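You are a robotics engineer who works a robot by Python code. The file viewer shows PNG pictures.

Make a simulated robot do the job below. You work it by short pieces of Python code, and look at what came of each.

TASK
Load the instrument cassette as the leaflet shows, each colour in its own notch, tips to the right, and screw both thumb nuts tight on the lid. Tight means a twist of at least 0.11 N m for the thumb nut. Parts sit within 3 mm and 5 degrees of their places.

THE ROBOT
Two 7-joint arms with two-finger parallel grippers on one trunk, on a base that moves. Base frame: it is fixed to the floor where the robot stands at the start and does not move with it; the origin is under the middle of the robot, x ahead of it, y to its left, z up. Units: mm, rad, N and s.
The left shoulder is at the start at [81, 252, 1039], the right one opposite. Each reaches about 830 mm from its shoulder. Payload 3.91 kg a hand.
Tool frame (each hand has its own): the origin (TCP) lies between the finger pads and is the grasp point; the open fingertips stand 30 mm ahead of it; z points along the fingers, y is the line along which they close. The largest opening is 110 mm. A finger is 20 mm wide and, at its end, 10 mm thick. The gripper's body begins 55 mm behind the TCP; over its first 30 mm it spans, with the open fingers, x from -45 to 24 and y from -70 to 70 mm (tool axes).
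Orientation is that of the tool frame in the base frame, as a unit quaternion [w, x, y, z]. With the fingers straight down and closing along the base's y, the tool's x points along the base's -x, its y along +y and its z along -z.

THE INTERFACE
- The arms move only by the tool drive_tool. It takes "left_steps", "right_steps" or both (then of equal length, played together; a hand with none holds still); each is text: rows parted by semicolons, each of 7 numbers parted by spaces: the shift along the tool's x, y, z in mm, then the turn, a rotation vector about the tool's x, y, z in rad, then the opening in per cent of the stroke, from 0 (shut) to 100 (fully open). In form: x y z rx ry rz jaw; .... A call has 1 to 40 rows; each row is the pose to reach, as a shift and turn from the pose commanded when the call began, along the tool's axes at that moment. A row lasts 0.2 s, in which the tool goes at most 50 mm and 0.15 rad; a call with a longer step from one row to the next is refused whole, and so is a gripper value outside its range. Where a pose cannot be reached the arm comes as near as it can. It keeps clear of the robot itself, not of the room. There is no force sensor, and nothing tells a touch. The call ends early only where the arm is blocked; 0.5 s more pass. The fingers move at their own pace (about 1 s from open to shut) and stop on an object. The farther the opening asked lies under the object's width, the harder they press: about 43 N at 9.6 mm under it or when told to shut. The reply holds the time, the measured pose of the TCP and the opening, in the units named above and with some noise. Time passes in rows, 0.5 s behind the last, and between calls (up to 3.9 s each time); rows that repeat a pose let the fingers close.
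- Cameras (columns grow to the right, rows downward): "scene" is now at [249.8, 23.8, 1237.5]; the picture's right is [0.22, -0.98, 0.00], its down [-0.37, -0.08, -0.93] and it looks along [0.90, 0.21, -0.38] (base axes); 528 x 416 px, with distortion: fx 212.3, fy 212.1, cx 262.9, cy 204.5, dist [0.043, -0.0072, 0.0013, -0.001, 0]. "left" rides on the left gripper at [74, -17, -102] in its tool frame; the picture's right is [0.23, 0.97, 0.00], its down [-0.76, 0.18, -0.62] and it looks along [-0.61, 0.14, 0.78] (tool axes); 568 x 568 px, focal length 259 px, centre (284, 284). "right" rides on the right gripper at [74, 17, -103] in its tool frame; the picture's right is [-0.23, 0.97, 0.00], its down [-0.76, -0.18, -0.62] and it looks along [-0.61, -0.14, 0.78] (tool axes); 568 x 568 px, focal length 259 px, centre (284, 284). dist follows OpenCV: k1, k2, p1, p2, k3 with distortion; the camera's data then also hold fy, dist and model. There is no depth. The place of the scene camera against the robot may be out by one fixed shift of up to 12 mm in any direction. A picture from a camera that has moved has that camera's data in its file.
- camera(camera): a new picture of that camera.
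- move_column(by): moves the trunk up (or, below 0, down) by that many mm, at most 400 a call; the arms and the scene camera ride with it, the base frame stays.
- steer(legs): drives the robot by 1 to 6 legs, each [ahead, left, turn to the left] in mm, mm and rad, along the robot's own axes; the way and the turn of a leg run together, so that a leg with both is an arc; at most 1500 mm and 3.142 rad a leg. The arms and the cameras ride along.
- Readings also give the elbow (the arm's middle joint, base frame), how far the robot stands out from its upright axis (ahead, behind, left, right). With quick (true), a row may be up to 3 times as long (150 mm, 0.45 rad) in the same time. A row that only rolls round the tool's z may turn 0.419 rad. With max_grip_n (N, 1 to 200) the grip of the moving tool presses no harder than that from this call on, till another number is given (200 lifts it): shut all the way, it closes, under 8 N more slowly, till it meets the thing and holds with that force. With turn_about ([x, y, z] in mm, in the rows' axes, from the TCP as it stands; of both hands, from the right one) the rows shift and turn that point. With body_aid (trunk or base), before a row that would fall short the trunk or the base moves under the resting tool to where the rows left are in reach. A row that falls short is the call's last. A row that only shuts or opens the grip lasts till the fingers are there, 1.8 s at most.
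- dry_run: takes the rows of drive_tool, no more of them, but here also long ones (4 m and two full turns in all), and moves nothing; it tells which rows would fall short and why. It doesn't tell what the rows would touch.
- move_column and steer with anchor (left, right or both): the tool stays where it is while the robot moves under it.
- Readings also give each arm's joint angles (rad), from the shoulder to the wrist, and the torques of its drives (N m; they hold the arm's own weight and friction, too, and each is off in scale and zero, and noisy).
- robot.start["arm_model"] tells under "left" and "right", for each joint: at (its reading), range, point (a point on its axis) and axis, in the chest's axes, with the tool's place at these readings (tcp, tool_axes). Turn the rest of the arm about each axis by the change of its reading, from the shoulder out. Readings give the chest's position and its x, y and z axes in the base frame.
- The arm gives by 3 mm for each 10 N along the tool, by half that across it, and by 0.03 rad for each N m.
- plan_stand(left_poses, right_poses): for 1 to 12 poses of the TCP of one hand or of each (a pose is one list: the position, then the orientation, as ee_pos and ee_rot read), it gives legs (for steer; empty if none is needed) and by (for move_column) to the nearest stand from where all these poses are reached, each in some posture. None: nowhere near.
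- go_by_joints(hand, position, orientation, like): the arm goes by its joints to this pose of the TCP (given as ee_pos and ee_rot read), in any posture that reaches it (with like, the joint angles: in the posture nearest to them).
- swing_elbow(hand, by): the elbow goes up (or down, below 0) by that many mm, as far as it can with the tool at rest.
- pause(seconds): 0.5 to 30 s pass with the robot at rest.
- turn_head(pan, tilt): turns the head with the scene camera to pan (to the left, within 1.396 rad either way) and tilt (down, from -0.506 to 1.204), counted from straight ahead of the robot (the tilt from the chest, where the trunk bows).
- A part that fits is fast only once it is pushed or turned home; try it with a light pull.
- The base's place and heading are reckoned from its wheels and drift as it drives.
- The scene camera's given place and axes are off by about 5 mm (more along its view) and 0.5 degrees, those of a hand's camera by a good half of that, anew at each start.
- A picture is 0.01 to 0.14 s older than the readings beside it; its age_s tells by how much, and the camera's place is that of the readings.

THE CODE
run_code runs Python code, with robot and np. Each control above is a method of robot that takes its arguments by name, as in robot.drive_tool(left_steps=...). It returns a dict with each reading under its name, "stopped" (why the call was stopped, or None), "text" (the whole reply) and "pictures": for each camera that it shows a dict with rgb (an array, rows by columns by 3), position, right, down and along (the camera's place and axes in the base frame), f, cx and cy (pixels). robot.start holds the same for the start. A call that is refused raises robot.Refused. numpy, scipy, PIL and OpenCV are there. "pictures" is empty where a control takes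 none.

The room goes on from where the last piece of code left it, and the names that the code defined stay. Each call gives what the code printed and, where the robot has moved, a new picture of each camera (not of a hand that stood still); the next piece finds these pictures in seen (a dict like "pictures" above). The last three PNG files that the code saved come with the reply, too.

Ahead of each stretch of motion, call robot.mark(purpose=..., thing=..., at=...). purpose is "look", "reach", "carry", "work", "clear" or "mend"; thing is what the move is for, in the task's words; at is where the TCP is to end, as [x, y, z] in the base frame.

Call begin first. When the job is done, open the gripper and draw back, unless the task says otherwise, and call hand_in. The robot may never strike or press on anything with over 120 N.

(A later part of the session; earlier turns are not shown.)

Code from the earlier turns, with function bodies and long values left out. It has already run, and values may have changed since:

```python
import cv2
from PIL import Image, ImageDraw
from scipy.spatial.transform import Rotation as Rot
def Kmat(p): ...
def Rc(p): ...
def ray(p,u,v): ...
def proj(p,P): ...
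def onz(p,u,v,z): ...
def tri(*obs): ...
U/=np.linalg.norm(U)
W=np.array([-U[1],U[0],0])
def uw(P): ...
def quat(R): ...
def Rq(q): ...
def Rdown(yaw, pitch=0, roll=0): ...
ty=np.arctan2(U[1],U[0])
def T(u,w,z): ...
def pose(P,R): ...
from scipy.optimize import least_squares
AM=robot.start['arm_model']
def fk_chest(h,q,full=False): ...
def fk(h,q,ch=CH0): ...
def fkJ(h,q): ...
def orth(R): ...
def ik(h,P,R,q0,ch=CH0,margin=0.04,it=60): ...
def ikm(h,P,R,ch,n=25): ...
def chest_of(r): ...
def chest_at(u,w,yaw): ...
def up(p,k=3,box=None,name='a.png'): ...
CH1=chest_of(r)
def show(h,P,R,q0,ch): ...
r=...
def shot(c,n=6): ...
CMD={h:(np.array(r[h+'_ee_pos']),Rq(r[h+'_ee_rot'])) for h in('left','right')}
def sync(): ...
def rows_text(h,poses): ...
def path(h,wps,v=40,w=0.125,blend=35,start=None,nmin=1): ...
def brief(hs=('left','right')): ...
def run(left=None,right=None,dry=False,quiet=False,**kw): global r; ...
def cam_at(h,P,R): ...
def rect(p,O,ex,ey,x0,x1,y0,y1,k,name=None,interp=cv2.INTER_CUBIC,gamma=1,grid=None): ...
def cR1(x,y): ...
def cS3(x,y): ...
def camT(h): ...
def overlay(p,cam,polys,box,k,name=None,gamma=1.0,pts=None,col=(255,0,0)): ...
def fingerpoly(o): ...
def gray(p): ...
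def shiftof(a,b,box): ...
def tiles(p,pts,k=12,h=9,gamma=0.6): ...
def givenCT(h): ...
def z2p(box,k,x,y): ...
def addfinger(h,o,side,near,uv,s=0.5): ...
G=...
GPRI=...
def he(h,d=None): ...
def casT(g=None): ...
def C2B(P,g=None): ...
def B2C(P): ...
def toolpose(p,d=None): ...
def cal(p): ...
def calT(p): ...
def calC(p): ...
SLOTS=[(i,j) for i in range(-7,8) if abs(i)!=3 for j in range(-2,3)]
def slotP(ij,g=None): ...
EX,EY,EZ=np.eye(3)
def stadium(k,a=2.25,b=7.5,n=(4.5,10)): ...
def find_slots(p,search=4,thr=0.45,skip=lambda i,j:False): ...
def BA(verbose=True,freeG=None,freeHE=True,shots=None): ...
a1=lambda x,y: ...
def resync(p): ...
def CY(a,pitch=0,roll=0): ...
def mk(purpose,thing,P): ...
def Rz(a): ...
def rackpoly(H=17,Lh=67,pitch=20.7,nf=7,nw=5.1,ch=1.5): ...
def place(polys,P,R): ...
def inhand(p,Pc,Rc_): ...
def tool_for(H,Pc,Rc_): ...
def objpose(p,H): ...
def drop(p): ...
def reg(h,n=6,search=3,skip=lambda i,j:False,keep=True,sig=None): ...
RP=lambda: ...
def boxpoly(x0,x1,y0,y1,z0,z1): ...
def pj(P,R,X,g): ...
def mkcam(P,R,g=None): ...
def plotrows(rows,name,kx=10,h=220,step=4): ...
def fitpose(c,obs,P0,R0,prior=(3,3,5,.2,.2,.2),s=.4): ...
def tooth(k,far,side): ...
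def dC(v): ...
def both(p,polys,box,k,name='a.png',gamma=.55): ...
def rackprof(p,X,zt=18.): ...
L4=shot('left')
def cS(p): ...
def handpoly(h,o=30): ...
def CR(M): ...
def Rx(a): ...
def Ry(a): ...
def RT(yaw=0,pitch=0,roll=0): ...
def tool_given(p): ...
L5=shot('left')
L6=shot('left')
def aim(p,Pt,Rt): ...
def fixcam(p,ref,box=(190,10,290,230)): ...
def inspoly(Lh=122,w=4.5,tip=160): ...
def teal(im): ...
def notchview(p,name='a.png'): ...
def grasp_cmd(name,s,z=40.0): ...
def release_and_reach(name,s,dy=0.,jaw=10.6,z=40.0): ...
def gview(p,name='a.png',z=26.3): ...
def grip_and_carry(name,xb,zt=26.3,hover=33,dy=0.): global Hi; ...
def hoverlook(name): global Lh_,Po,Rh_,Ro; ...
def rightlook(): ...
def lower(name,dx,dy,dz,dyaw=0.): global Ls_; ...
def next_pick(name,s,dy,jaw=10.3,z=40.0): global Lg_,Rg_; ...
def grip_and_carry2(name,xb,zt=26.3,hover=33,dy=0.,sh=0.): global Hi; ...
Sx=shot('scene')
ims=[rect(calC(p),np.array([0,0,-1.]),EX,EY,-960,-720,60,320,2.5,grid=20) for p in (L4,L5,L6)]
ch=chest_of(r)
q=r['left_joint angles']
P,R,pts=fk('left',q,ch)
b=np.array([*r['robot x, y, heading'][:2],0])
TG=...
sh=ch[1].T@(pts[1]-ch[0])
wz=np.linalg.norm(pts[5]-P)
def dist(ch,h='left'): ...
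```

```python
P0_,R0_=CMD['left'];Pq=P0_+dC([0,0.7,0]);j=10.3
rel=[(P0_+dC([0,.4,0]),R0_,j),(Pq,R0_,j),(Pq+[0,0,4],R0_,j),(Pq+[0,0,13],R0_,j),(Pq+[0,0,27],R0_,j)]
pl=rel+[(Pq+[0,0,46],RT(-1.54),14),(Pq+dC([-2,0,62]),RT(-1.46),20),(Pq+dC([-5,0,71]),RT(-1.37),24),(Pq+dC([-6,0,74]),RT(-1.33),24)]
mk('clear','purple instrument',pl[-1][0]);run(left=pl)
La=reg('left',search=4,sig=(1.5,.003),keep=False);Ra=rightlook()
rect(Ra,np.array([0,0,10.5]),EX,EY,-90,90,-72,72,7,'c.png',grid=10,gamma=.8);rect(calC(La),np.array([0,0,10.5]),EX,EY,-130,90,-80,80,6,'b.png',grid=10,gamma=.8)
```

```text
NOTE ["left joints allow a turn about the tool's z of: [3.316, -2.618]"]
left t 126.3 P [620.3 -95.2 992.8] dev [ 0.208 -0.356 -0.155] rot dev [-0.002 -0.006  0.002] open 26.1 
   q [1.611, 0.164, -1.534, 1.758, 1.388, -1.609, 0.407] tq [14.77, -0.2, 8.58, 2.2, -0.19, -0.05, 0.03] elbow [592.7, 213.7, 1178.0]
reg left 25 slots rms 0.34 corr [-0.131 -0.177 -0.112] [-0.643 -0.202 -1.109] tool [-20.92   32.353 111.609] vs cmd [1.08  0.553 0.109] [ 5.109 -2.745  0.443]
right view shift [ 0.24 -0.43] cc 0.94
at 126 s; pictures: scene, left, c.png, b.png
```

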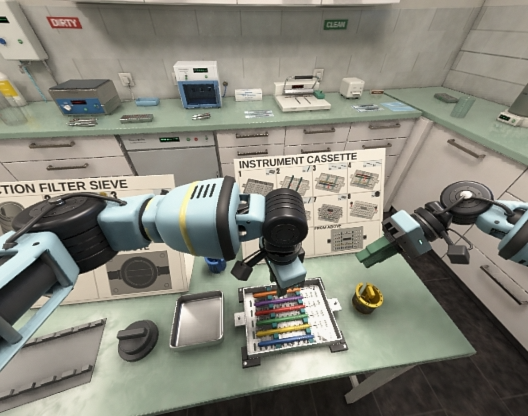

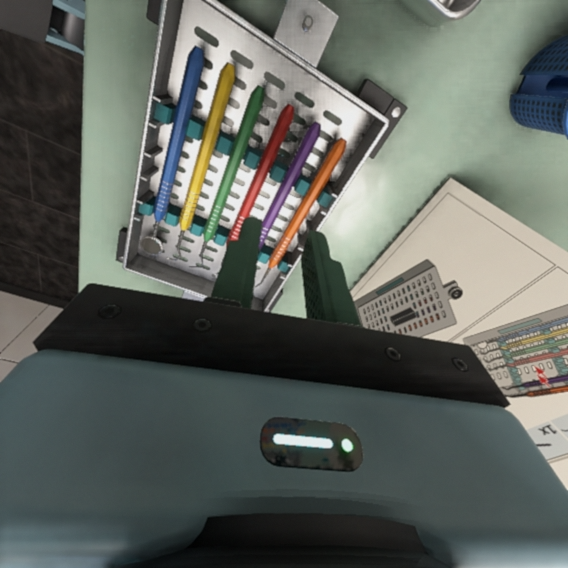

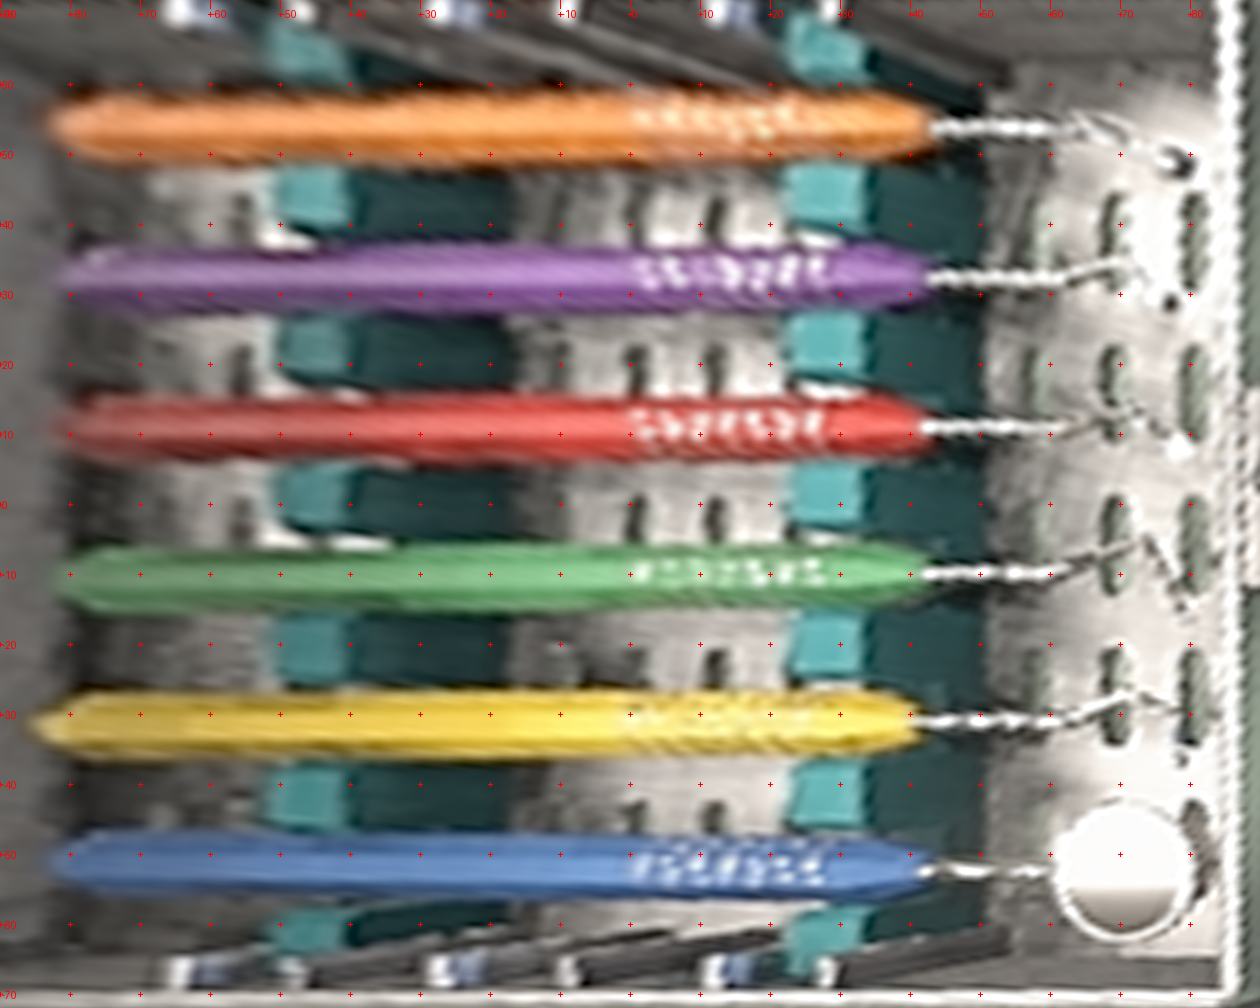

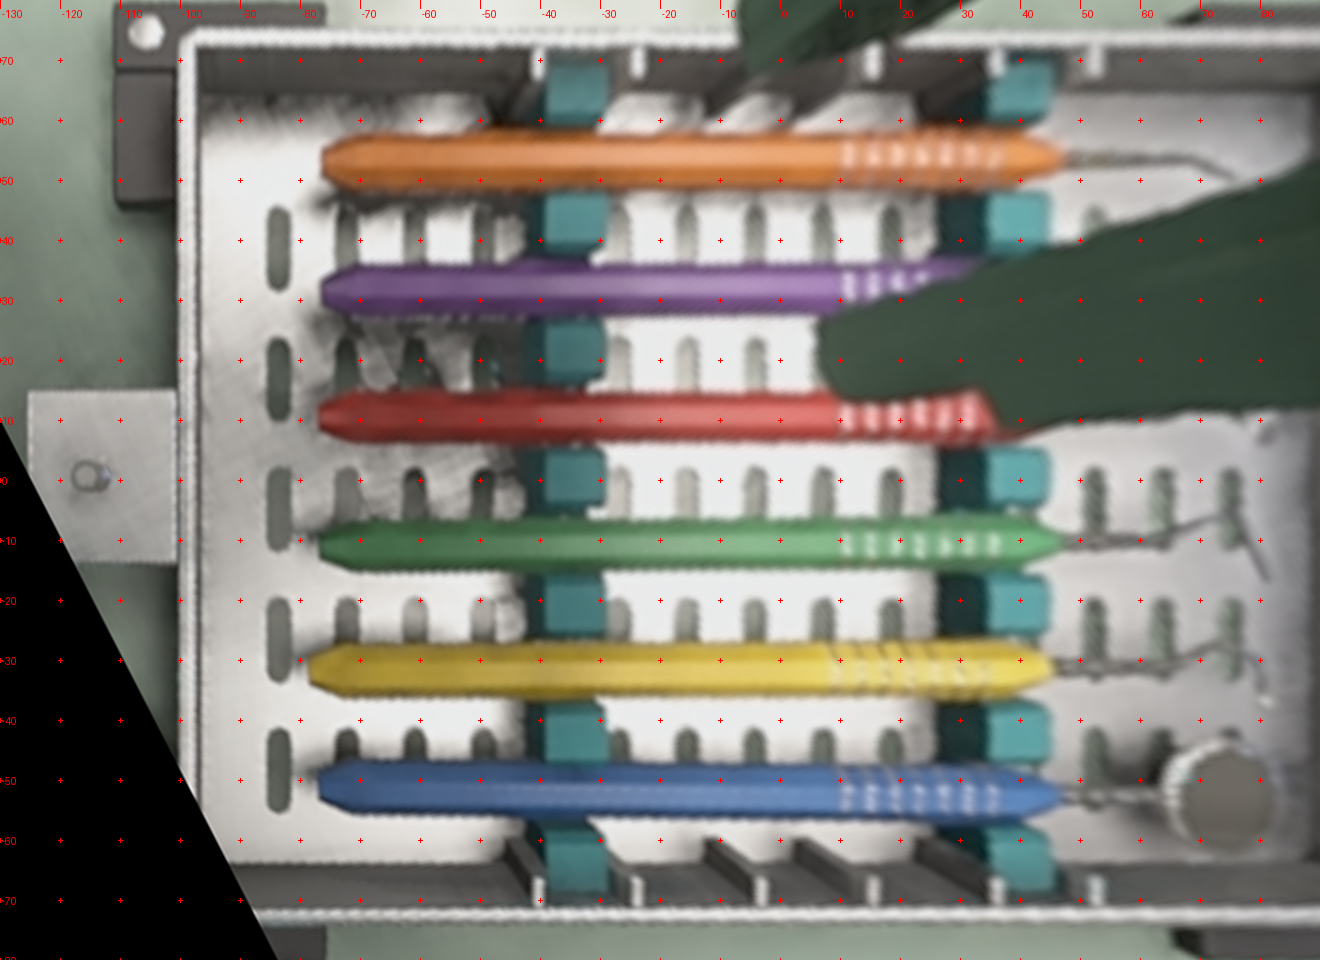

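```python
G_old=dict(G);r_old=dict(r)
x0,y0,h0=r['robot x, y, heading'];tgt=T(237,18,0)[:2];th=(ty-0.45)-h0
d=Rot.from_euler('z',-h0).as_matrix()[:2,:2]@(tgt-[x0,y0])
M=np.array([[np.sin(th)/th,-(1-np.cos(th))/th],[(1-np.cos(th))/th,np.sin(th)/th]]);al=np.linalg.solve(M,d);print(al,th)
Rr=Rot.from_euler('z',th).as_matrix();Pn=np.r_[tgt,0]+Rr@(CMD['left'][0]-[x0,y0,0]);print(B2C(Pn),B2C(np.r_[tgt,0]+Rr@(CMD['right'][0]-[x0,y0,0])))
mk('reach','black bar',Pn)
r=robot.steer(legs=[[round(float(al[0]),1),round(float(al[1]),1),round(float(th),3)]]);print(r['text'])
```

```text
[-30.533 119.243] -0.30238580268850307
[-39.232  -4.297 111.5  ] [172.944 -53.577 139.821]
time: 128.3
left_ee_pos: [582.3, -85.5, 994.2]
left_ee_rot: [0.001, 0.67, 0.743, 0.001]
left_opening: 26.1
left_joint angles: [1.613, 0.162, -1.534, 1.756, 1.389, -1.611, 0.407]
left_joint torques: [15.45, -0.48, 8.53, 1.91, -0.11, -0.04, 0.01]
left_elbow: [648.8, 216.2, 1178.3]
right_ee_pos: [568.7, -301.2, 1020.7]
right_ee_rot: [0.006, 0.052, 0.908, 0.415]
right_opening: 24.1
right_joint angles: [1.45, 1.108, -1.393, 1.737, -0.904, 1.194, -2.904]
right_joint torques: [11.9, 3.1, 8.1, 1.55, 0.65, -0.05, 0.06]
right_elbow: [261.2, -516.0, 1182.3]
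trunk travel left (down, up): [-490.0, 24.0]
robot x, y, heading: [233.7, 48.0, -0.29]
stands out: [507.0, 280.0, 329.0, 606.0]
chest position: [234.8, 49.5, 1241.5]
chest axes: [[0.9346, -0.2759, -0.2244], [0.283, 0.9591, -0.0005], [0.2154, -0.063, 0.9745]]
head pan, tilt: [0.0, 0.721]
at 128 s; pictures: scene, right, left
```

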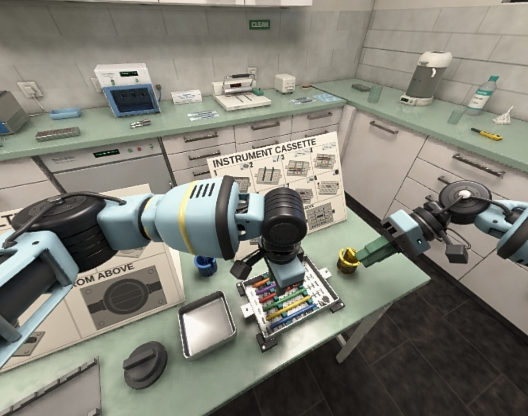

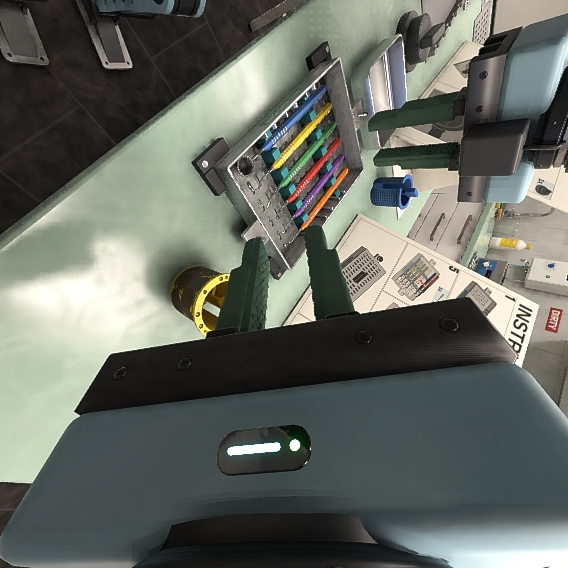

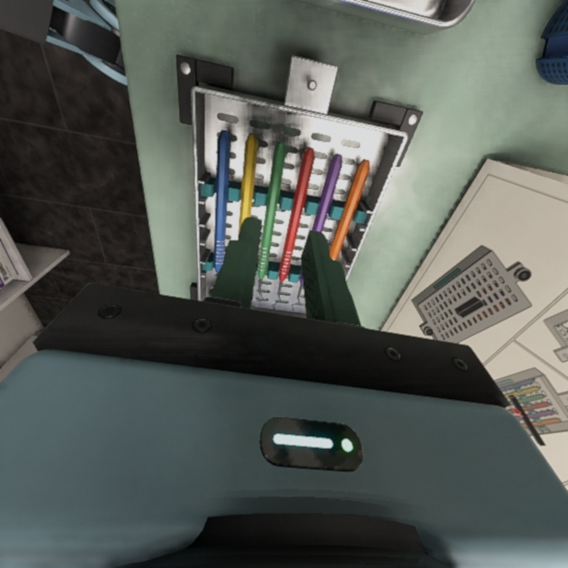

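```python
OLD={n:calC(globals()[n]) for n in ['L3','L4','L5','L6','La']}
# carry the commanded poses along with the base
x1,y1,h1=r['robot x, y, heading'];Rr=Rot.from_euler('z',h1-h0).as_matrix()
for h in CMD:
    Pn=np.array([x1,y1,0])+Rr@(CMD[h][0]-[x0,y0,0]);Rn=Rr@CMD[h][1];print(h,np.array(r[h+'_ee_pos'])-Pn,Rot.from_matrix(Rq(r[h+'_ee_rot'])@Rn.T).as_rotvec());CMD[h]=(Pn,Rn)
Lb2=shot('left');Rb2=shot('right')
rect(calC(Lb2),np.array([0,0,0.]),EX,EY,-130,130,-80,80,5,'a.png',grid=10,gamma=.8);rect(calC(Rb2),np.array([0,0,0.]),EX,EY,-130,130,-80,80,5,'b.png',grid=10,gamma=.8)
print(slotP([(0,0)]) if 0 else SLOTS[:3],slotP(SLOTS[0]),GPRI)
```

```text
left [-2.38   3.012  1.245] [ 0.    -0.003  0.002]
right [-1.817  4.675 -0.576] [ 0.005 -0.001  0.002]
[(-7, -2), (-7, -1), (-7, 0)] [[-83.37 -50.64   0.  ]] {'hw': (9.5, 1), 'do': (0, 0.4), 'tz': (30, 0.4), 'sx': (12, 20), 'sz': (-60, 10), 'px': (12, 0.5), 'py': (23, 1), 'y0': (-5, 0.01), 'du': (-0.5, 0.3), 'dv': (-0.5, 0.3), 'f': (258.6, 2.0)}
at 128 s; pictures: a.png, b.png
```

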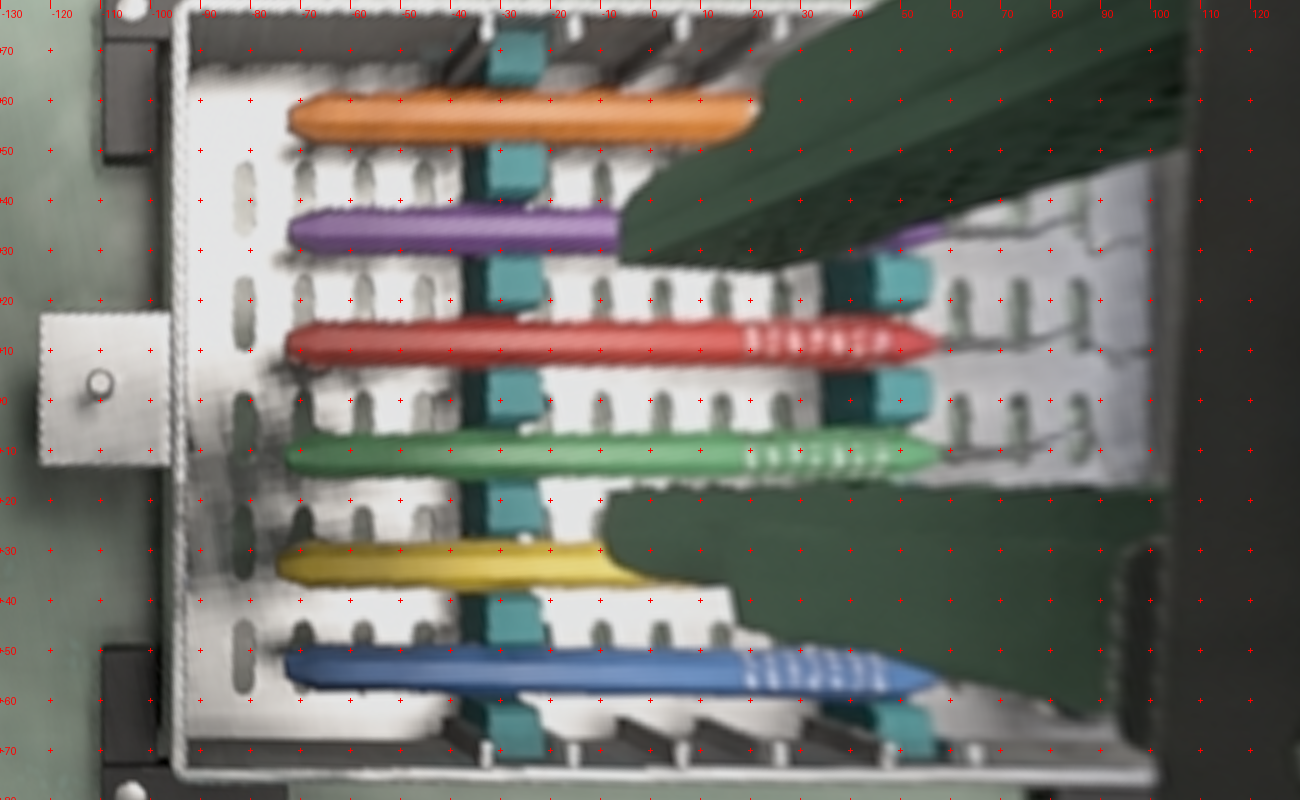

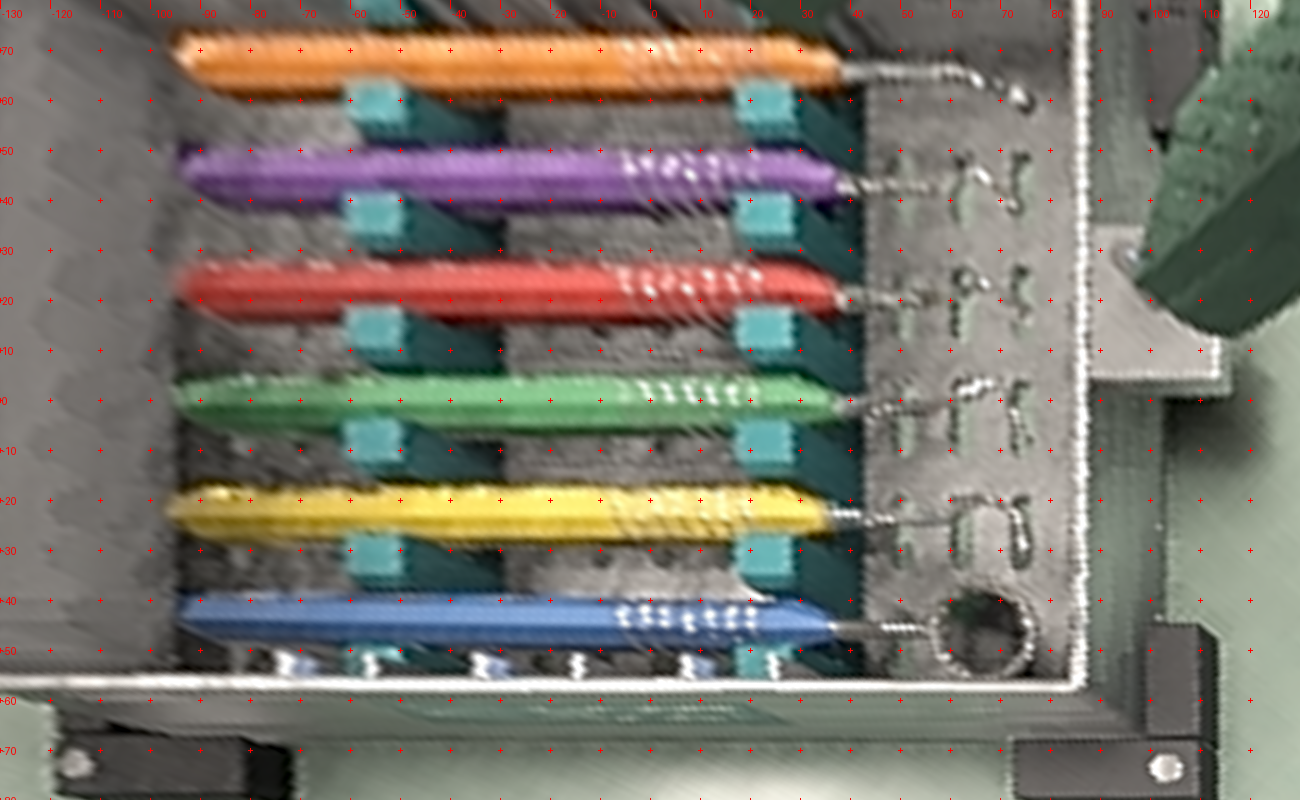

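```python
z=robot.camera(camera='left');print([k for k in z]);print(z['text'])
Lb2['sig']=(.3,.0015);o=find_slots(Lb2,4,thr=.5);print(len(o));BA(False,freeG=['cx','cy','cyaw'],freeHE=False,shots=[Lb2]);o=find_slots(Lb2,1.5,thr=.5);print(len(o));BA(True,freeG=['cx','cy','cyaw'],freeHE=False,shots=[Lb2])
print({k:G[k]-G_old[k] for k in('cx','cy','cyaw')},G['cyaw'])
```

```text
['stopped', 'text', 'taken', 'pictures']
taken
13
13
{'cx': (591.813, 0.37), 'cy': (-123.787, 0.36), 'cyaw': (0.157, 0.0)}
  shot left 128.3 [ 0.     0.    -0.158] [0.217 0.086 0.   ]
{'g': 0.48, 'he': 0.86, 'tool': 0.37, 's0': 0.3}
{'cx': -0.3565037258844086, 'cy': -2.191717793269447, 'cyaw': -0.0014231623923822712} 0.1573395218827724
at 128 s; pictures: none, as the robot has not moved
```

```python
sync()
Pb=C2B([-907.8,168.5,74]);Rb=RT(.038)
wp=[(C2B([-240,52,150]),RT(-1.3),24),(C2B([-450,78,162]),RT(-.85),24),(C2B([-700,88,162]),RT(-.35),24),(C2B([-870,145,135]),RT(-.02),24),(Pb,Rb,24)]
pl=path('left',wp,v=44,w=.14,blend=45)
print(len(pl),robot.dry_run(left_steps=rows_text('left',pl))['text'])
ch=chest_of(r);q=np.array(r['left_joint angles'])
for P,R,j in pl[::2]+pl[-1:]:
    q,e=ik('left',P,R,q,ch);pts=fk('left',q,ch)[2];print(B2C(P).round(),q.round(2),round(e,1),'elbow',B2C(pts[3]).round(),round(np.linalg.norm(pts[5]-pts[1])))
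```

```text
24 every row is in reach
[-49.  -1. 115.] [ 1.61  0.19 -1.53  1.79  1.39 -1.62  0.43] 0.0 elbow [-337.  110.  296.] 447
[-118.   18.  127.] [ 1.62  0.41 -1.5   2.    1.42 -1.64  0.53] 0.0 elbow [-406.  128.  301.] 396
[-198.   40.  142.] [ 1.63  0.67 -1.46  2.2   1.46 -1.65  0.59] 0.0 elbow [-493.  128.  311.] 346
[-280.   57.  152.] [ 1.62  0.96 -1.42  2.34  1.5  -1.64  0.6 ] 0.0 elbow [-585.  103.  322.] 306
[-365.   67.  157.] [ 1.61  1.27 -1.4   2.43  1.53 -1.61  0.56] 0.0 elbow [-672.   46.  337.] 279
[-449.   77.  161.] [ 1.59  1.59 -1.38  2.44  1.56 -1.56  0.45] 0.0 elbow [-737.  -34.  356.] 277
[-534.   81.  162.] [ 1.58  1.86 -1.41  2.38  1.58 -1.5   0.29] 0.0 elbow [-769. -117.  374.] 294
[-619.   85.  162.] [ 1.58  2.05 -1.45  2.24  1.61 -1.46  0.13] 0.0 elbow [-778. -177.  386.] 332
[-703.   92.  160.] [ 1.58  2.13 -1.48  2.04  1.63 -1.43  0.  ] 0.0 elbow [-779. -205.  390.] 388
[-783.  116.  149.] [ 1.58  2.08 -1.53  1.73  1.65 -1.41 -0.1 ] 0.0 elbow [-779. -189.  386.] 462
[-859.  143.  131.] [ 1.59  1.96 -1.59  1.35  1.69 -1.38 -0.22] 0.0 elbow [-776. -150.  374.] 537
[-903.  165.   82.] [ 1.62  1.79 -1.79  1.    1.82 -1.27 -0.36] 0.0 elbow [-765.  -98.  357.] 590
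[-908.  169.   74.] [ 1.62  1.76 -1.83  0.95  1.86 -1.25 -0.38] 0.0 elbow [-761.  -88.  353.] 597
at 128 s; pictures: scene
```

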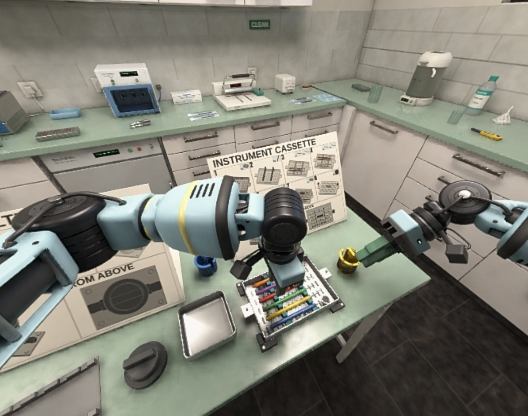

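```python
mk('reach','black bar',Pb)
run(left=pl,right=[(CMD['right'][0],CMD['right'][1],min(72,22+10*(i+1))) for i in range(len(pl))])
Lbar=shot('left');print(B2C(toolpose(Lbar)[0]))
rect(calC(Lbar),np.array([0,0,-1.]),EX,EY,-960,-780,70,290,5,'a.png',grid=10)
```

```text
NOTE ["left joints allow a turn about the tool's z of: [2.618, -3.316]", "right joints allow a turn about the tool's z of: [6.283, -0.175]"]
left t 133.5 P [615.2 800.8 953.6] dev [-0.788  1.598 -1.855] rot dev [-0.006 -0.001  0.001] open 26.1 
   q [1.595, 1.747, -1.824, 0.925, 1.89, -1.239, -0.4] tq [1.2, 5.66, 6.18, -1.58, -0.19, 0.04, 0.06] elbow [391.4, 612.1, 1236.8]
right t 133.5 P [ 567.9 -301.4 1020.5] dev [-0.8 -0.2 -0.2] rot dev [-0.001  0.     0.   ] open 79.6 
   q [1.447, 1.107, -1.393, 1.733, -0.902, 1.194, -2.908] tq [11.97, 3.49, 8.28, 1.44, 0.7, -0.08, -0.02] elbow [261.2, -516.0, 1182.3]
[-909.037  168.321   72.476]
at 134 s; pictures: scene, right, left, a.png
```

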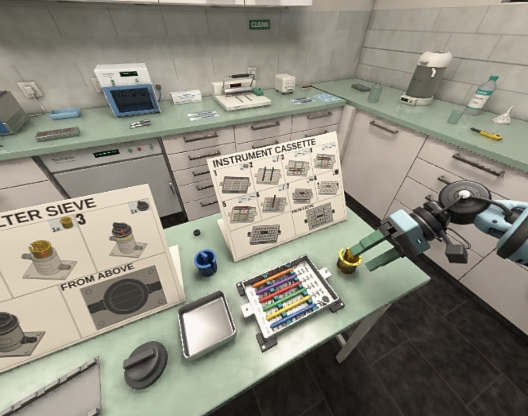

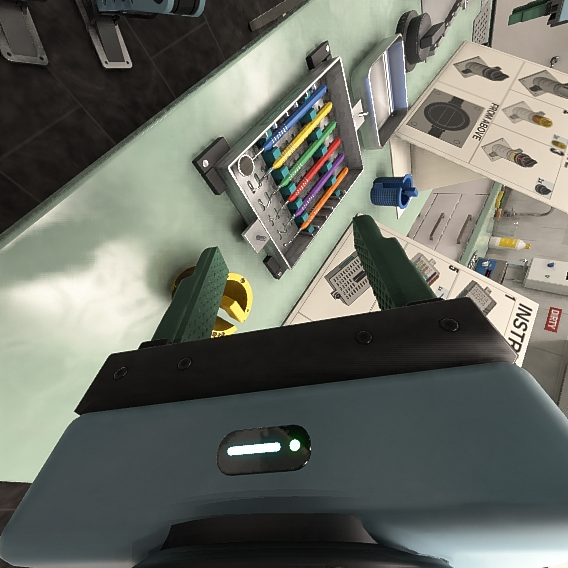

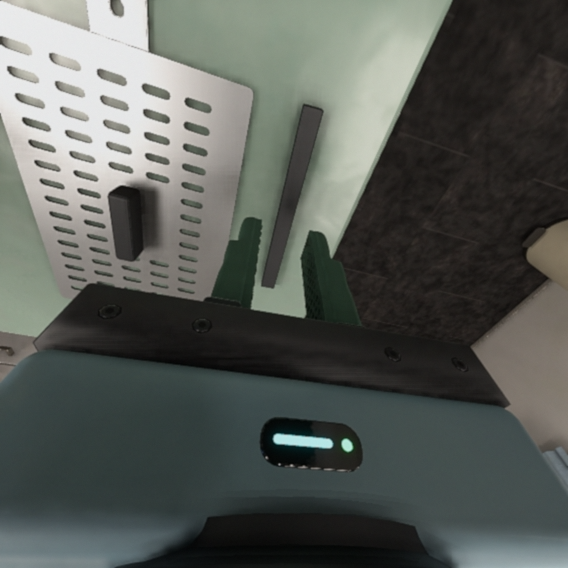

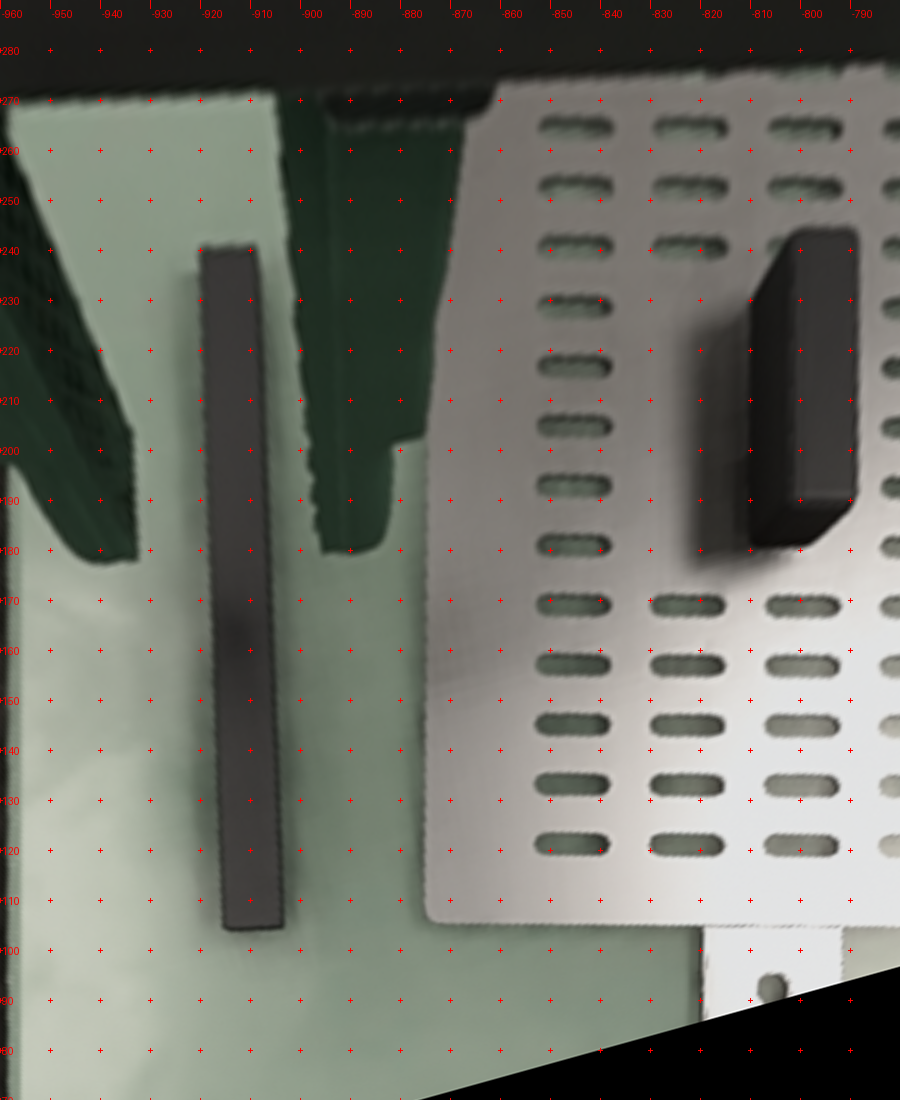

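```python
def slots_q(q,search=4,thr=0.5,skip=lambda i,j:False):
    k=6;im=rect(q,np.zeros(3),EX,EY,-100,100,-75,65,k).astype(np.float32)
    im=cv2.GaussianBlur(im,(0,0),1.2);gx=cv2.Sobel(im,cv2.CV_32F,1,0);gy=cv2.Sobel(im,cv2.CV_32F,0,1)
    xx,xy,yy=(gx*gx).sum(2),(gx*gy).sum(2),(gy*gy).sum(2);m=np.sqrt(xx+yy)+1e-6
    w,nx,ny=stadium(k);F=lambda A,T_:cv2.filter2D(A,-1,T_.astype(np.float32))
    num=F(xx/m,w*nx*nx)+2*F(xy/m,w*nx*ny)+F(yy/m,w*ny*ny);den=np.sqrt(F(m*m,np.ones_like(w))*(w*w).sum())+1e-3
    sc=num/den;out=[]
    for ij in SLOTS:
        if skip(*ij):continue
        X=slotP(ij)[0];uv=proj(q,X)[0]
        if not(8<uv[0]<560 and 8<uv[1]<560):continue
        a,b=int(round((X[0]+100)*k)),int(round((65-X[1])*k));s=int(search*k)
        sub=sc[b-s:b+s+1,a-s:a+s+1];y,x=np.unravel_index(sub.argmax(),sub.shape)
        if sub.max()<thr or min(x,y)==0 or max(x,y)==2*s:continue
        fx=.5*(sub[y,x-1]-sub[y,x+1])/(sub[y,x-1]-2*sub[y,x]+sub[y,x+1]);fy=.5*(sub[y-1,x]-sub[y+1,x])/(sub[y-1,x]-2*sub[y,x]+sub[y+1,x])
        Xm=np.array([(a-s+x+fx)/k-100,65-(b-s+y+fy)/k,0]);out.append((X,proj(q,Xm)[0],sub.max(),Xm-X))
    if len(out)>4:
        D=np.array([o[3] for o in out]);med=np.median(D,0);out=[o for o in out if np.linalg.norm(o[3]-med)<1.6]
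    return out
def inframe(q,P,R):
    """camera q (in some frame F) re-expressed in the object frame whose pose in F is P,R"""
    c=dict(q);c.update(mkcam(R.T@(q['position']-P),R.T@Rc(q)));return c
def lidpose(q,P,R,st=.004,search=4,verbose=True,skip=lambda i,j:False):
    P=np.array(P,float);R0=R.copy()
    for s in(search,1.5,1.5):
        o=slots_q(inframe(q,P,R),s,skip=skip);X=np.array([a[0] for a in o]);uv=np.array([a[1] for a in o])
        def f(x):
            Rn=Rot.from_rotvec(x[3:]).as_matrix()@R0;e=((proj(q,X@Rn.T+x[:3])-uv)/.3).ravel()
            return np.r_[np.sign(e)*np.sqrt(2*(np.sqrt(1+e*e)-1)),(R0.T@x[3:])[:2]/st]
        so=least_squares(f,np.r_[P,Rot.from_matrix(R@R0.T).as_rotvec()],x_scale=[1,1,1,.01,.01,.01]);P=so.x[:3];R=Rot.from_rotvec(so.x[3:]).as_matrix()@R0
    if verbose:print(len(o),'slots rms px',round(.3*float(np.sqrt(np.mean(so.fun[:-2]**2))),2),'P',P,'drot',1e3*so.x[3:],'sd',np.sqrt(np.diag(np.linalg.inv(so.jac.T@so.jac)))*[1,1,1,1e3,1e3,1e3])
    return P,R
cB=calC(Lbar);PL,RL=lidpose(cB,[-805,205,0],Rz(np.pi/2))
for n in('L4','L5','L6'):lidpose(OLD[n],[-803.5,204,0],Rz(np.pi/2))
rect(inframe(cB,PL,RL),np.zeros(3),EX,EY,-130,110,-75,125,5,'a.png',grid=10)
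rect(inframe(cB,PL,RL),np.array([0,0,5.]),EX,EY,-110,40,90,120,10,'b.png',grid=5)
```

```text
code91:6: RuntimeWarning: invalid value encountered in sqrt
  num=F(xx/m,w*nx*nx)+2*F(xy/m,w*nx*ny)+F(yy/m,w*ny*ny);den=np.sqrt(F(m*m,np.ones_like(w))*(w*w).sum())+1e-3
45 slots rms px 0.08 P [-804.615  204.277   -0.361] drot [-1.354 -1.684 -6.658] sd [0.067 0.051 0.119 1.235 1.553 0.568]
32 slots rms px 0.1 P [-802.209  202.122    0.763] drot [ 2.898 -4.713 -4.862] sd [0.261 0.47  0.618 3.06  3.019 2.039]
28 slots rms px 0.07 P [-802.478  203.791   -0.504] drot [ 0.779 -1.053 -4.791] sd [0.229 0.171 0.293 2.264 2.365 1.248]
24 slots rms px 0.04 P [-803.213  203.533   -0.312] drot [-0.329 -0.975 -5.877] sd [0.243 0.162 0.247 2.25  2.017 1.361]
at 134 s; pictures: a.png, b.png
```

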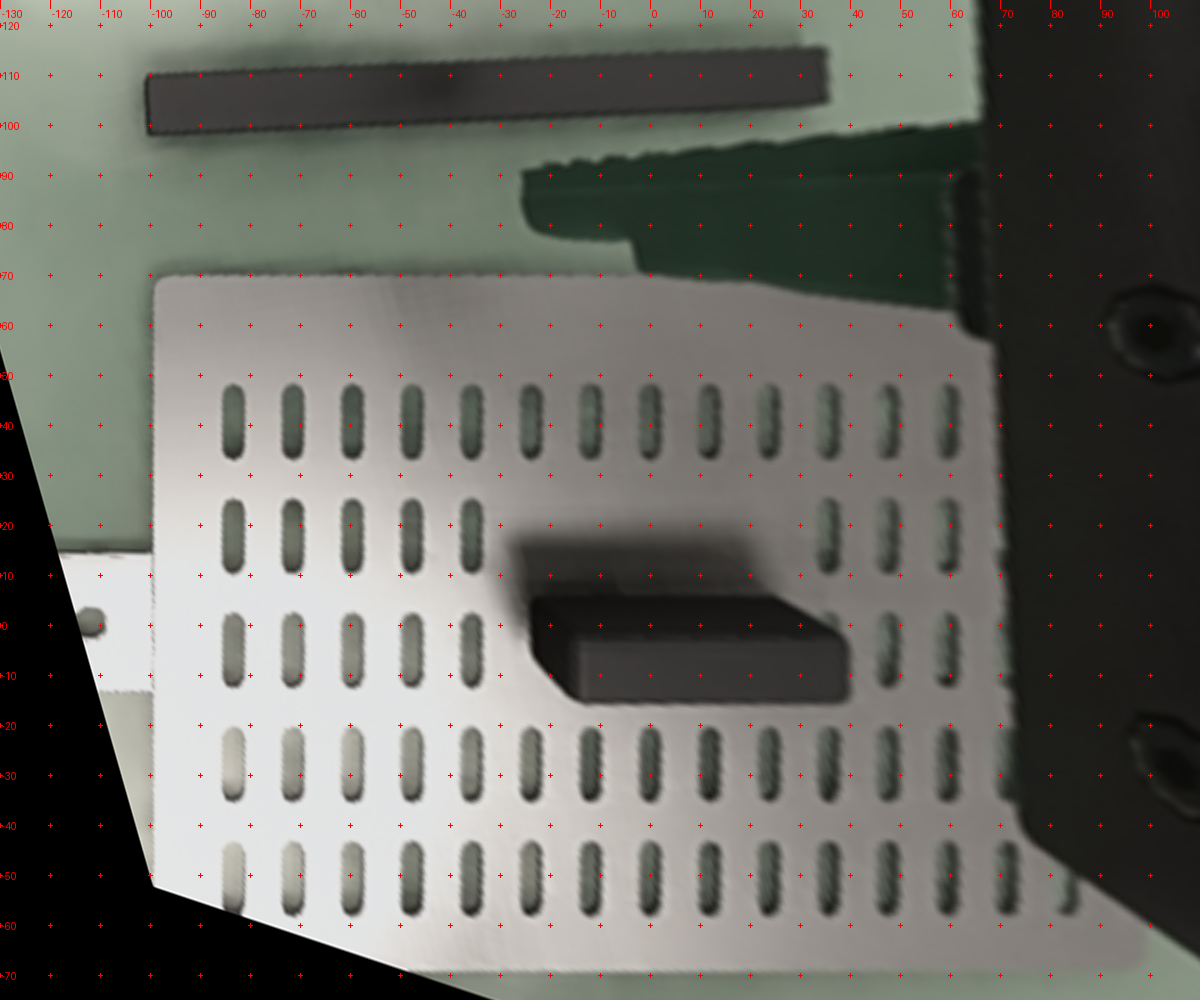

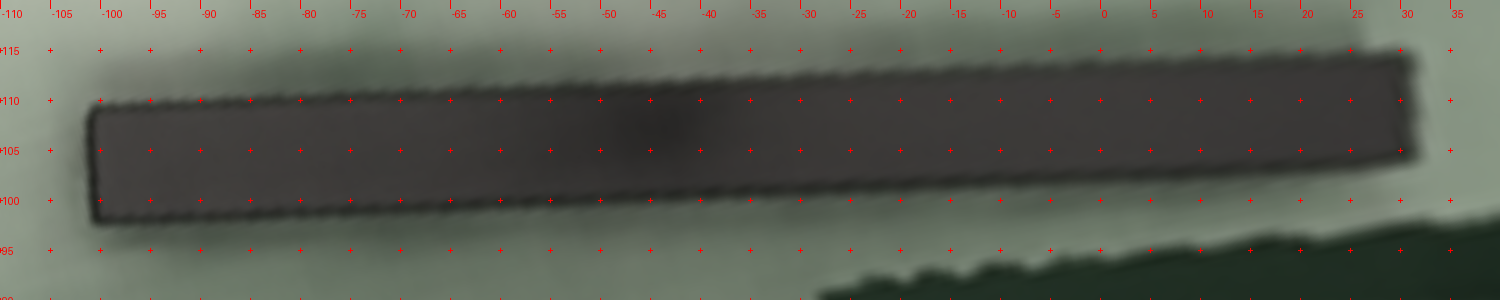

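```python
cams={}
for n in('L5','L6'):
    P_,R_=lidpose(OLD[n],[-803.5,204,0],Rz(np.pi/2),verbose=False);cams[n]=inframe(OLD[n],P_,R_)
cams['B']=inframe(cB,PL,RL)
ax=np.array([np.cos(.042),np.sin(.042),0]);nn=np.array([-ax[1],ax[0],0]);EZ=np.array([0,0,1.])
cb=np.array([-34.6,106.4,0])
a=rect(cams['L5'],cb-5.8*nn,ax,EZ,-72,72,-8,16,11,grid=4,gamma=.6);b=rect(cams['L6'],cb-5.8*nn,ax,EZ,-72,72,-8,16,11,grid=4,gamma=.6)
c=rect(cams['B'],np.array([0,6.2,0]),EX,EZ,-36,36,-4,24,11,grid=4,gamma=.6);d=rect(cams['L5'],np.array([0,-4.9,0]),EX,EZ,-36,36,-4,24,11,grid=4,gamma=.6)
Image.fromarray(np.vstack([a,b,np.hstack([c,d])])).save('a.png')
e=rect(cams['L6'],np.zeros(3),EX,EY,-130,-92,-20,20,20,grid=2);f_=rect(cams['L5'],np.zeros(3),EX,EY,-130,-92,-20,20,20,grid=2)
Image.fromarray(np.hstack([e,f_])).save('b.png');print({k:v['position'] for k,v in cams.items()})
```

```text
{'L5': array([-158.119, -130.839,  181.302]), 'L6': array([-158.329, -128.27 ,  134.211]), 'B': array([-108.337,   84.787,  178.191])}
at 134 s; pictures: a.png, b.png
```

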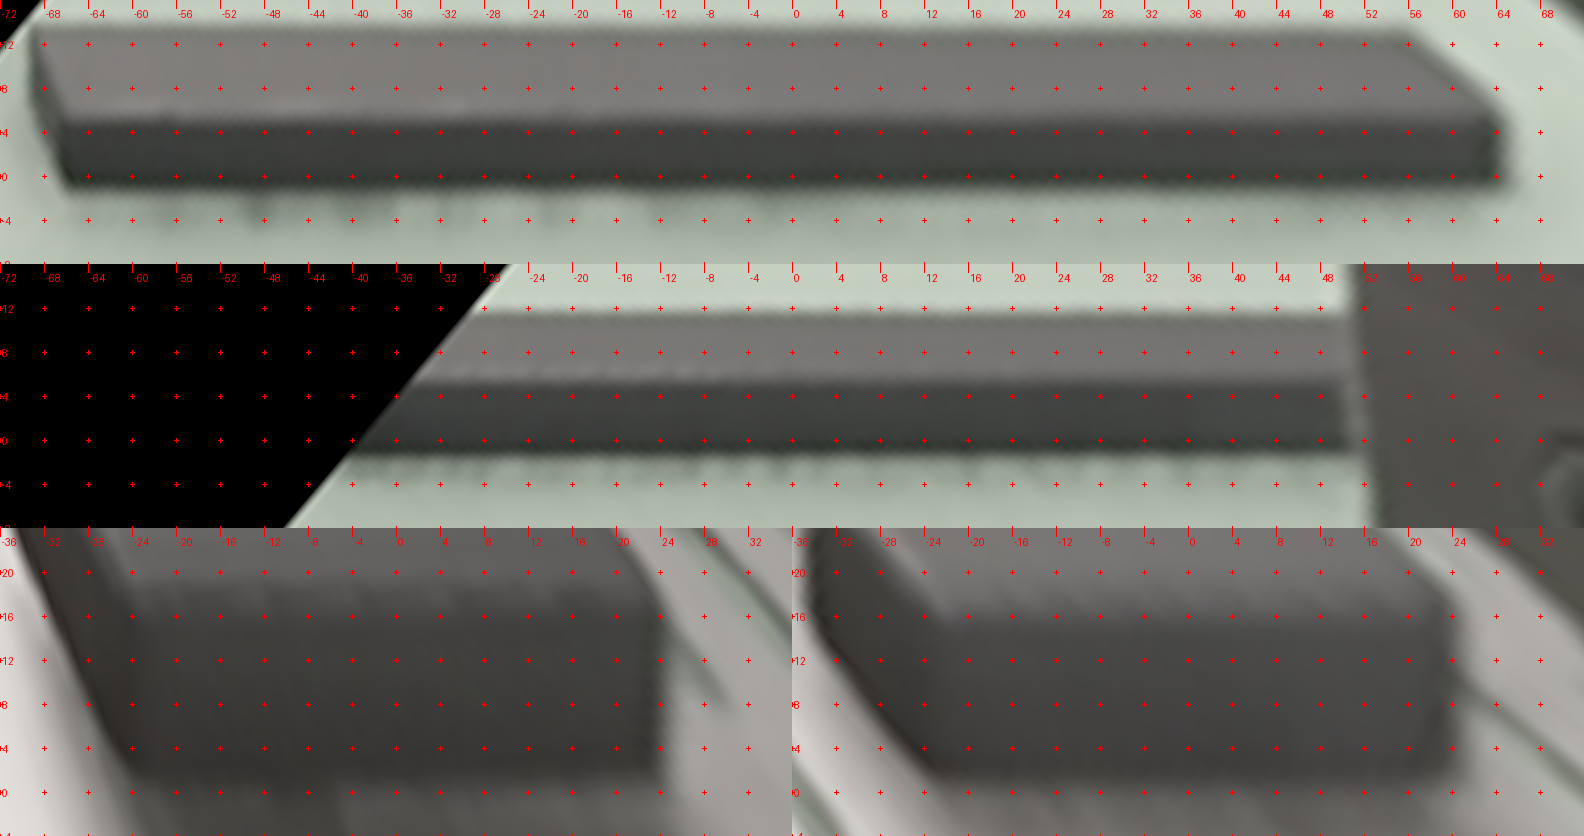

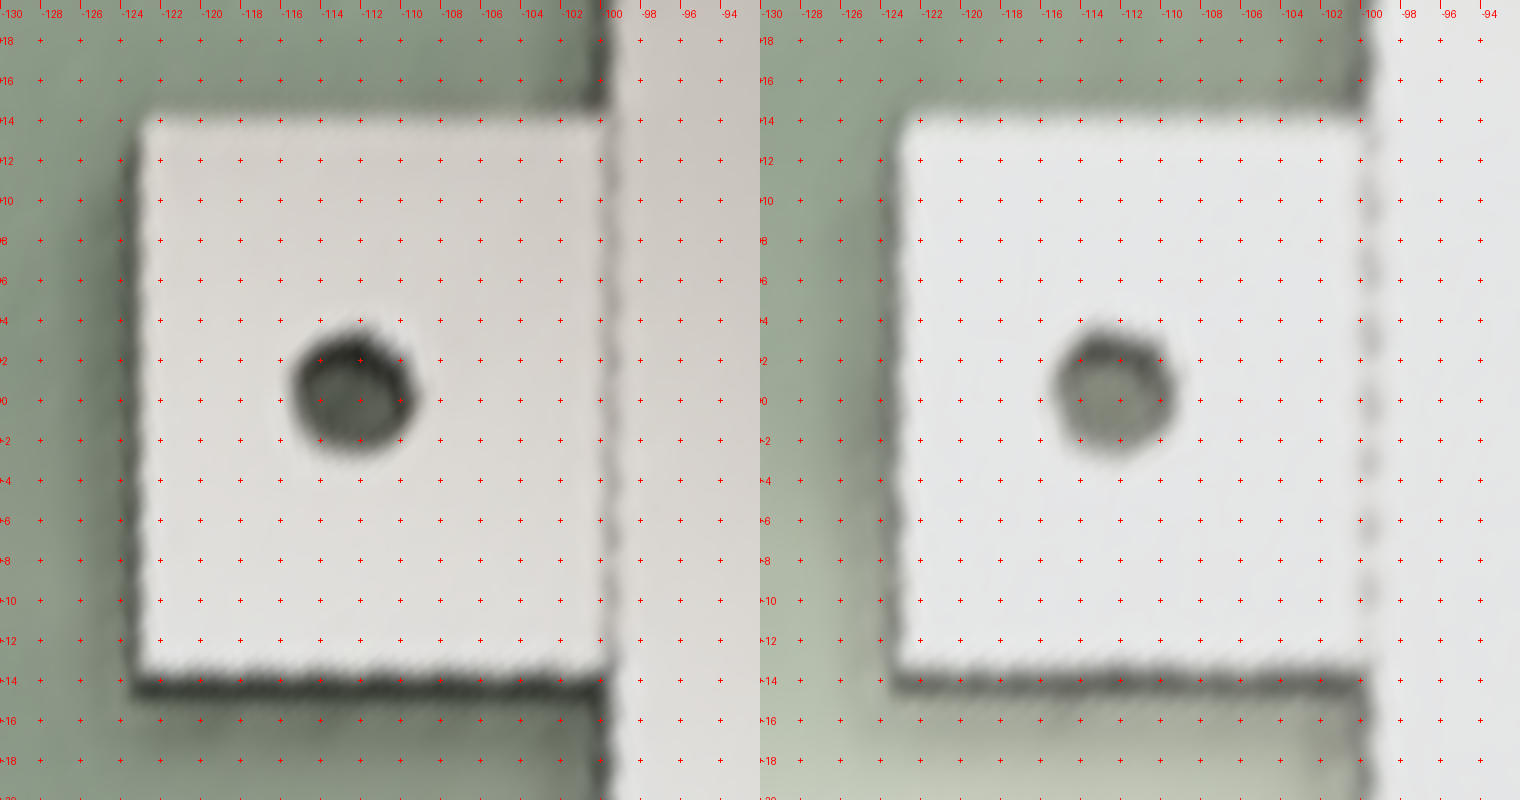

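```python
BARC=PL+RL@np.array([-34.8,106.4,-1.5]);print(BARC)
Pg,Rg=aim(Lbar,C2B(BARC+[0,0,32.3]),RT(.035));P0_,R0_=CMD['left'];print(B2C(Pg),Pg-P0_)
D=Pg-P0_;pl=[(P0_+D*[a,a,s],Rg,22) for a,s in((.6,.15),(1,.42),(1,.68),(1,.86),(1,.96),(1,1))]
mk('reach','black bar',Pg);run(left=pl)
Lg_=shot('left');cg=calC(Lg_);P2,R2=lidpose(cg,PL,RL);Pt,Rt=toolpose(Lg_);o_,Rk=casT()
print('tool in lid frame',R2.T@(B2C(Pt)-P2),Rot.from_matrix(R2.T@Rk.T@Rt@(RL.T@Rk.T@RT(.035)).T).as_rotvec())
rect(calT(Lg_),np.array([0,0,25.5]),EY,-EX,-30,30,-72,60,8,'a.png',grid=5,gamma=.7)
```

```text
[-911.242  170.184   -1.994]
[-910.005  170.364   31.83 ] [  1.495   2.469 -42.17 ]
NOTE ["left joints allow a turn about the tool's z of: [2.443, -3.491]"]
left t 135.3 P [617.  801.  914.1] dev [-0.483 -0.671  0.815] rot dev [-0.002  0.002 -0.003] open 26.1 
   q [1.55, 1.674, -1.983, 0.857, 2.051, -1.108, -0.457] tq [2.01, 5.6, 4.93, -2.89, -0.19, -0.12, 0.01] elbow [409.1, 607.4, 1231.1]
29 slots rms px 0.08 P [-805.198  205.02     0.191] drot [ 0.12  -0.554 -0.603] sd [0.072 0.057 0.112 1.301 1.615 0.58 ]
tool in lid frame [-35.541 104.275  32.474] [ 0.005  0.001 -0.001]
at 135 s; pictures: scene, left, a.png
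```

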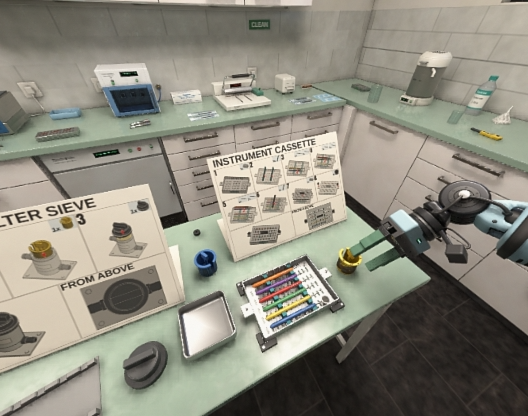

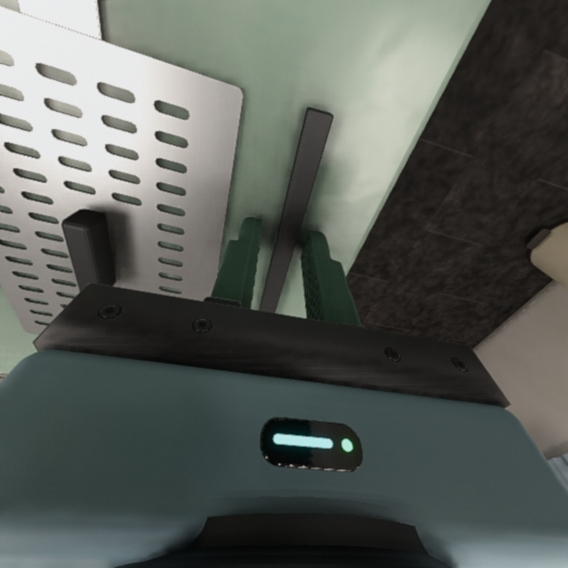

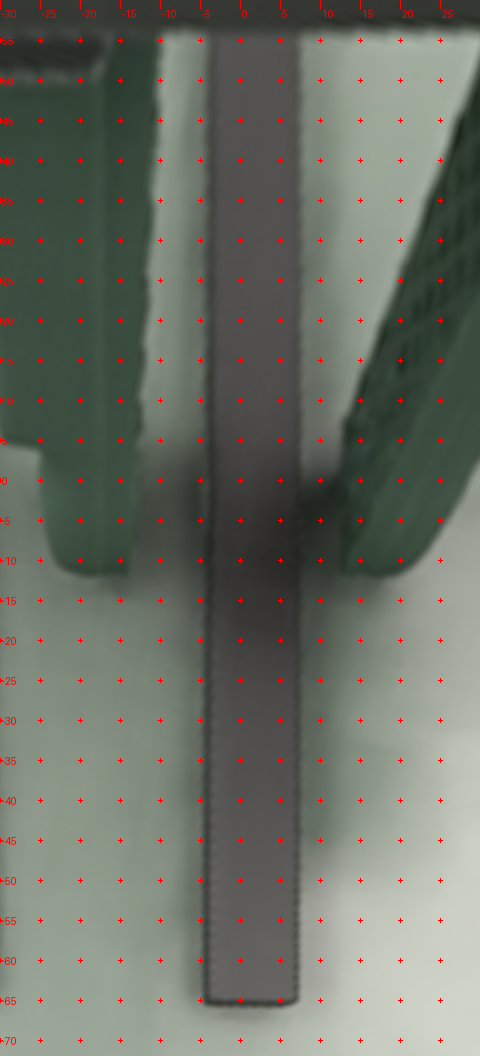

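```python
P0_,R0_=CMD['left'];P1=P0_+R0_[:,1]*1.9+[0,0,-1.5]
mk('reach','black bar',P1);run(left=[(P1,R0_,19),(P1,R0_,16),(P1,R0_,0)],max_grip_n=18)
Lg2=shot('left');cg=calC(Lg2);P2,R2=lidpose(cg,PL,RL);Pt,Rt=toolpose(Lg2)
tl=R2.T@(B2C(Pt)-P2);print('tool in lid frame',tl,Rot.from_matrix(R2.T@Rk.T@Rt@(RL.T@Rk.T@RT(.035)).T).as_rotvec())
rect(calT(Lg2),np.array([0,0,tl[2]-5.5]),EY,-EX,-30,30,-72,60,8,'a.png',grid=5,gamma=.7)
```

```text
NOTE ["left joints allow a turn about the tool's z of: [2.443, -3.491]"]
left t 136.6 P [616.2 803.2 911.1] dev [-0.922 -0.337 -0.697] rot dev [-0.002  0.002 -0.003] open 11.0 
   q [1.545, 1.662, -1.998, 0.831, 2.079, -1.107, -0.48] tq [1.71, 5.75, 4.51, -3.29, -0.14, -0.13, 0.02] elbow [411.6, 608.7, 1228.2]
27 slots rms px 0.06 P [-804.601  204.293   -0.803] drot [-0.272 -0.727 -1.11 ] sd [0.078 0.061 0.119 1.326 1.784 0.588]
tool in lid frame [-36.027 107.338  30.773] [ 0.005  0.002 -0.002]
at 137 s; pictures: scene, left, a.png
```

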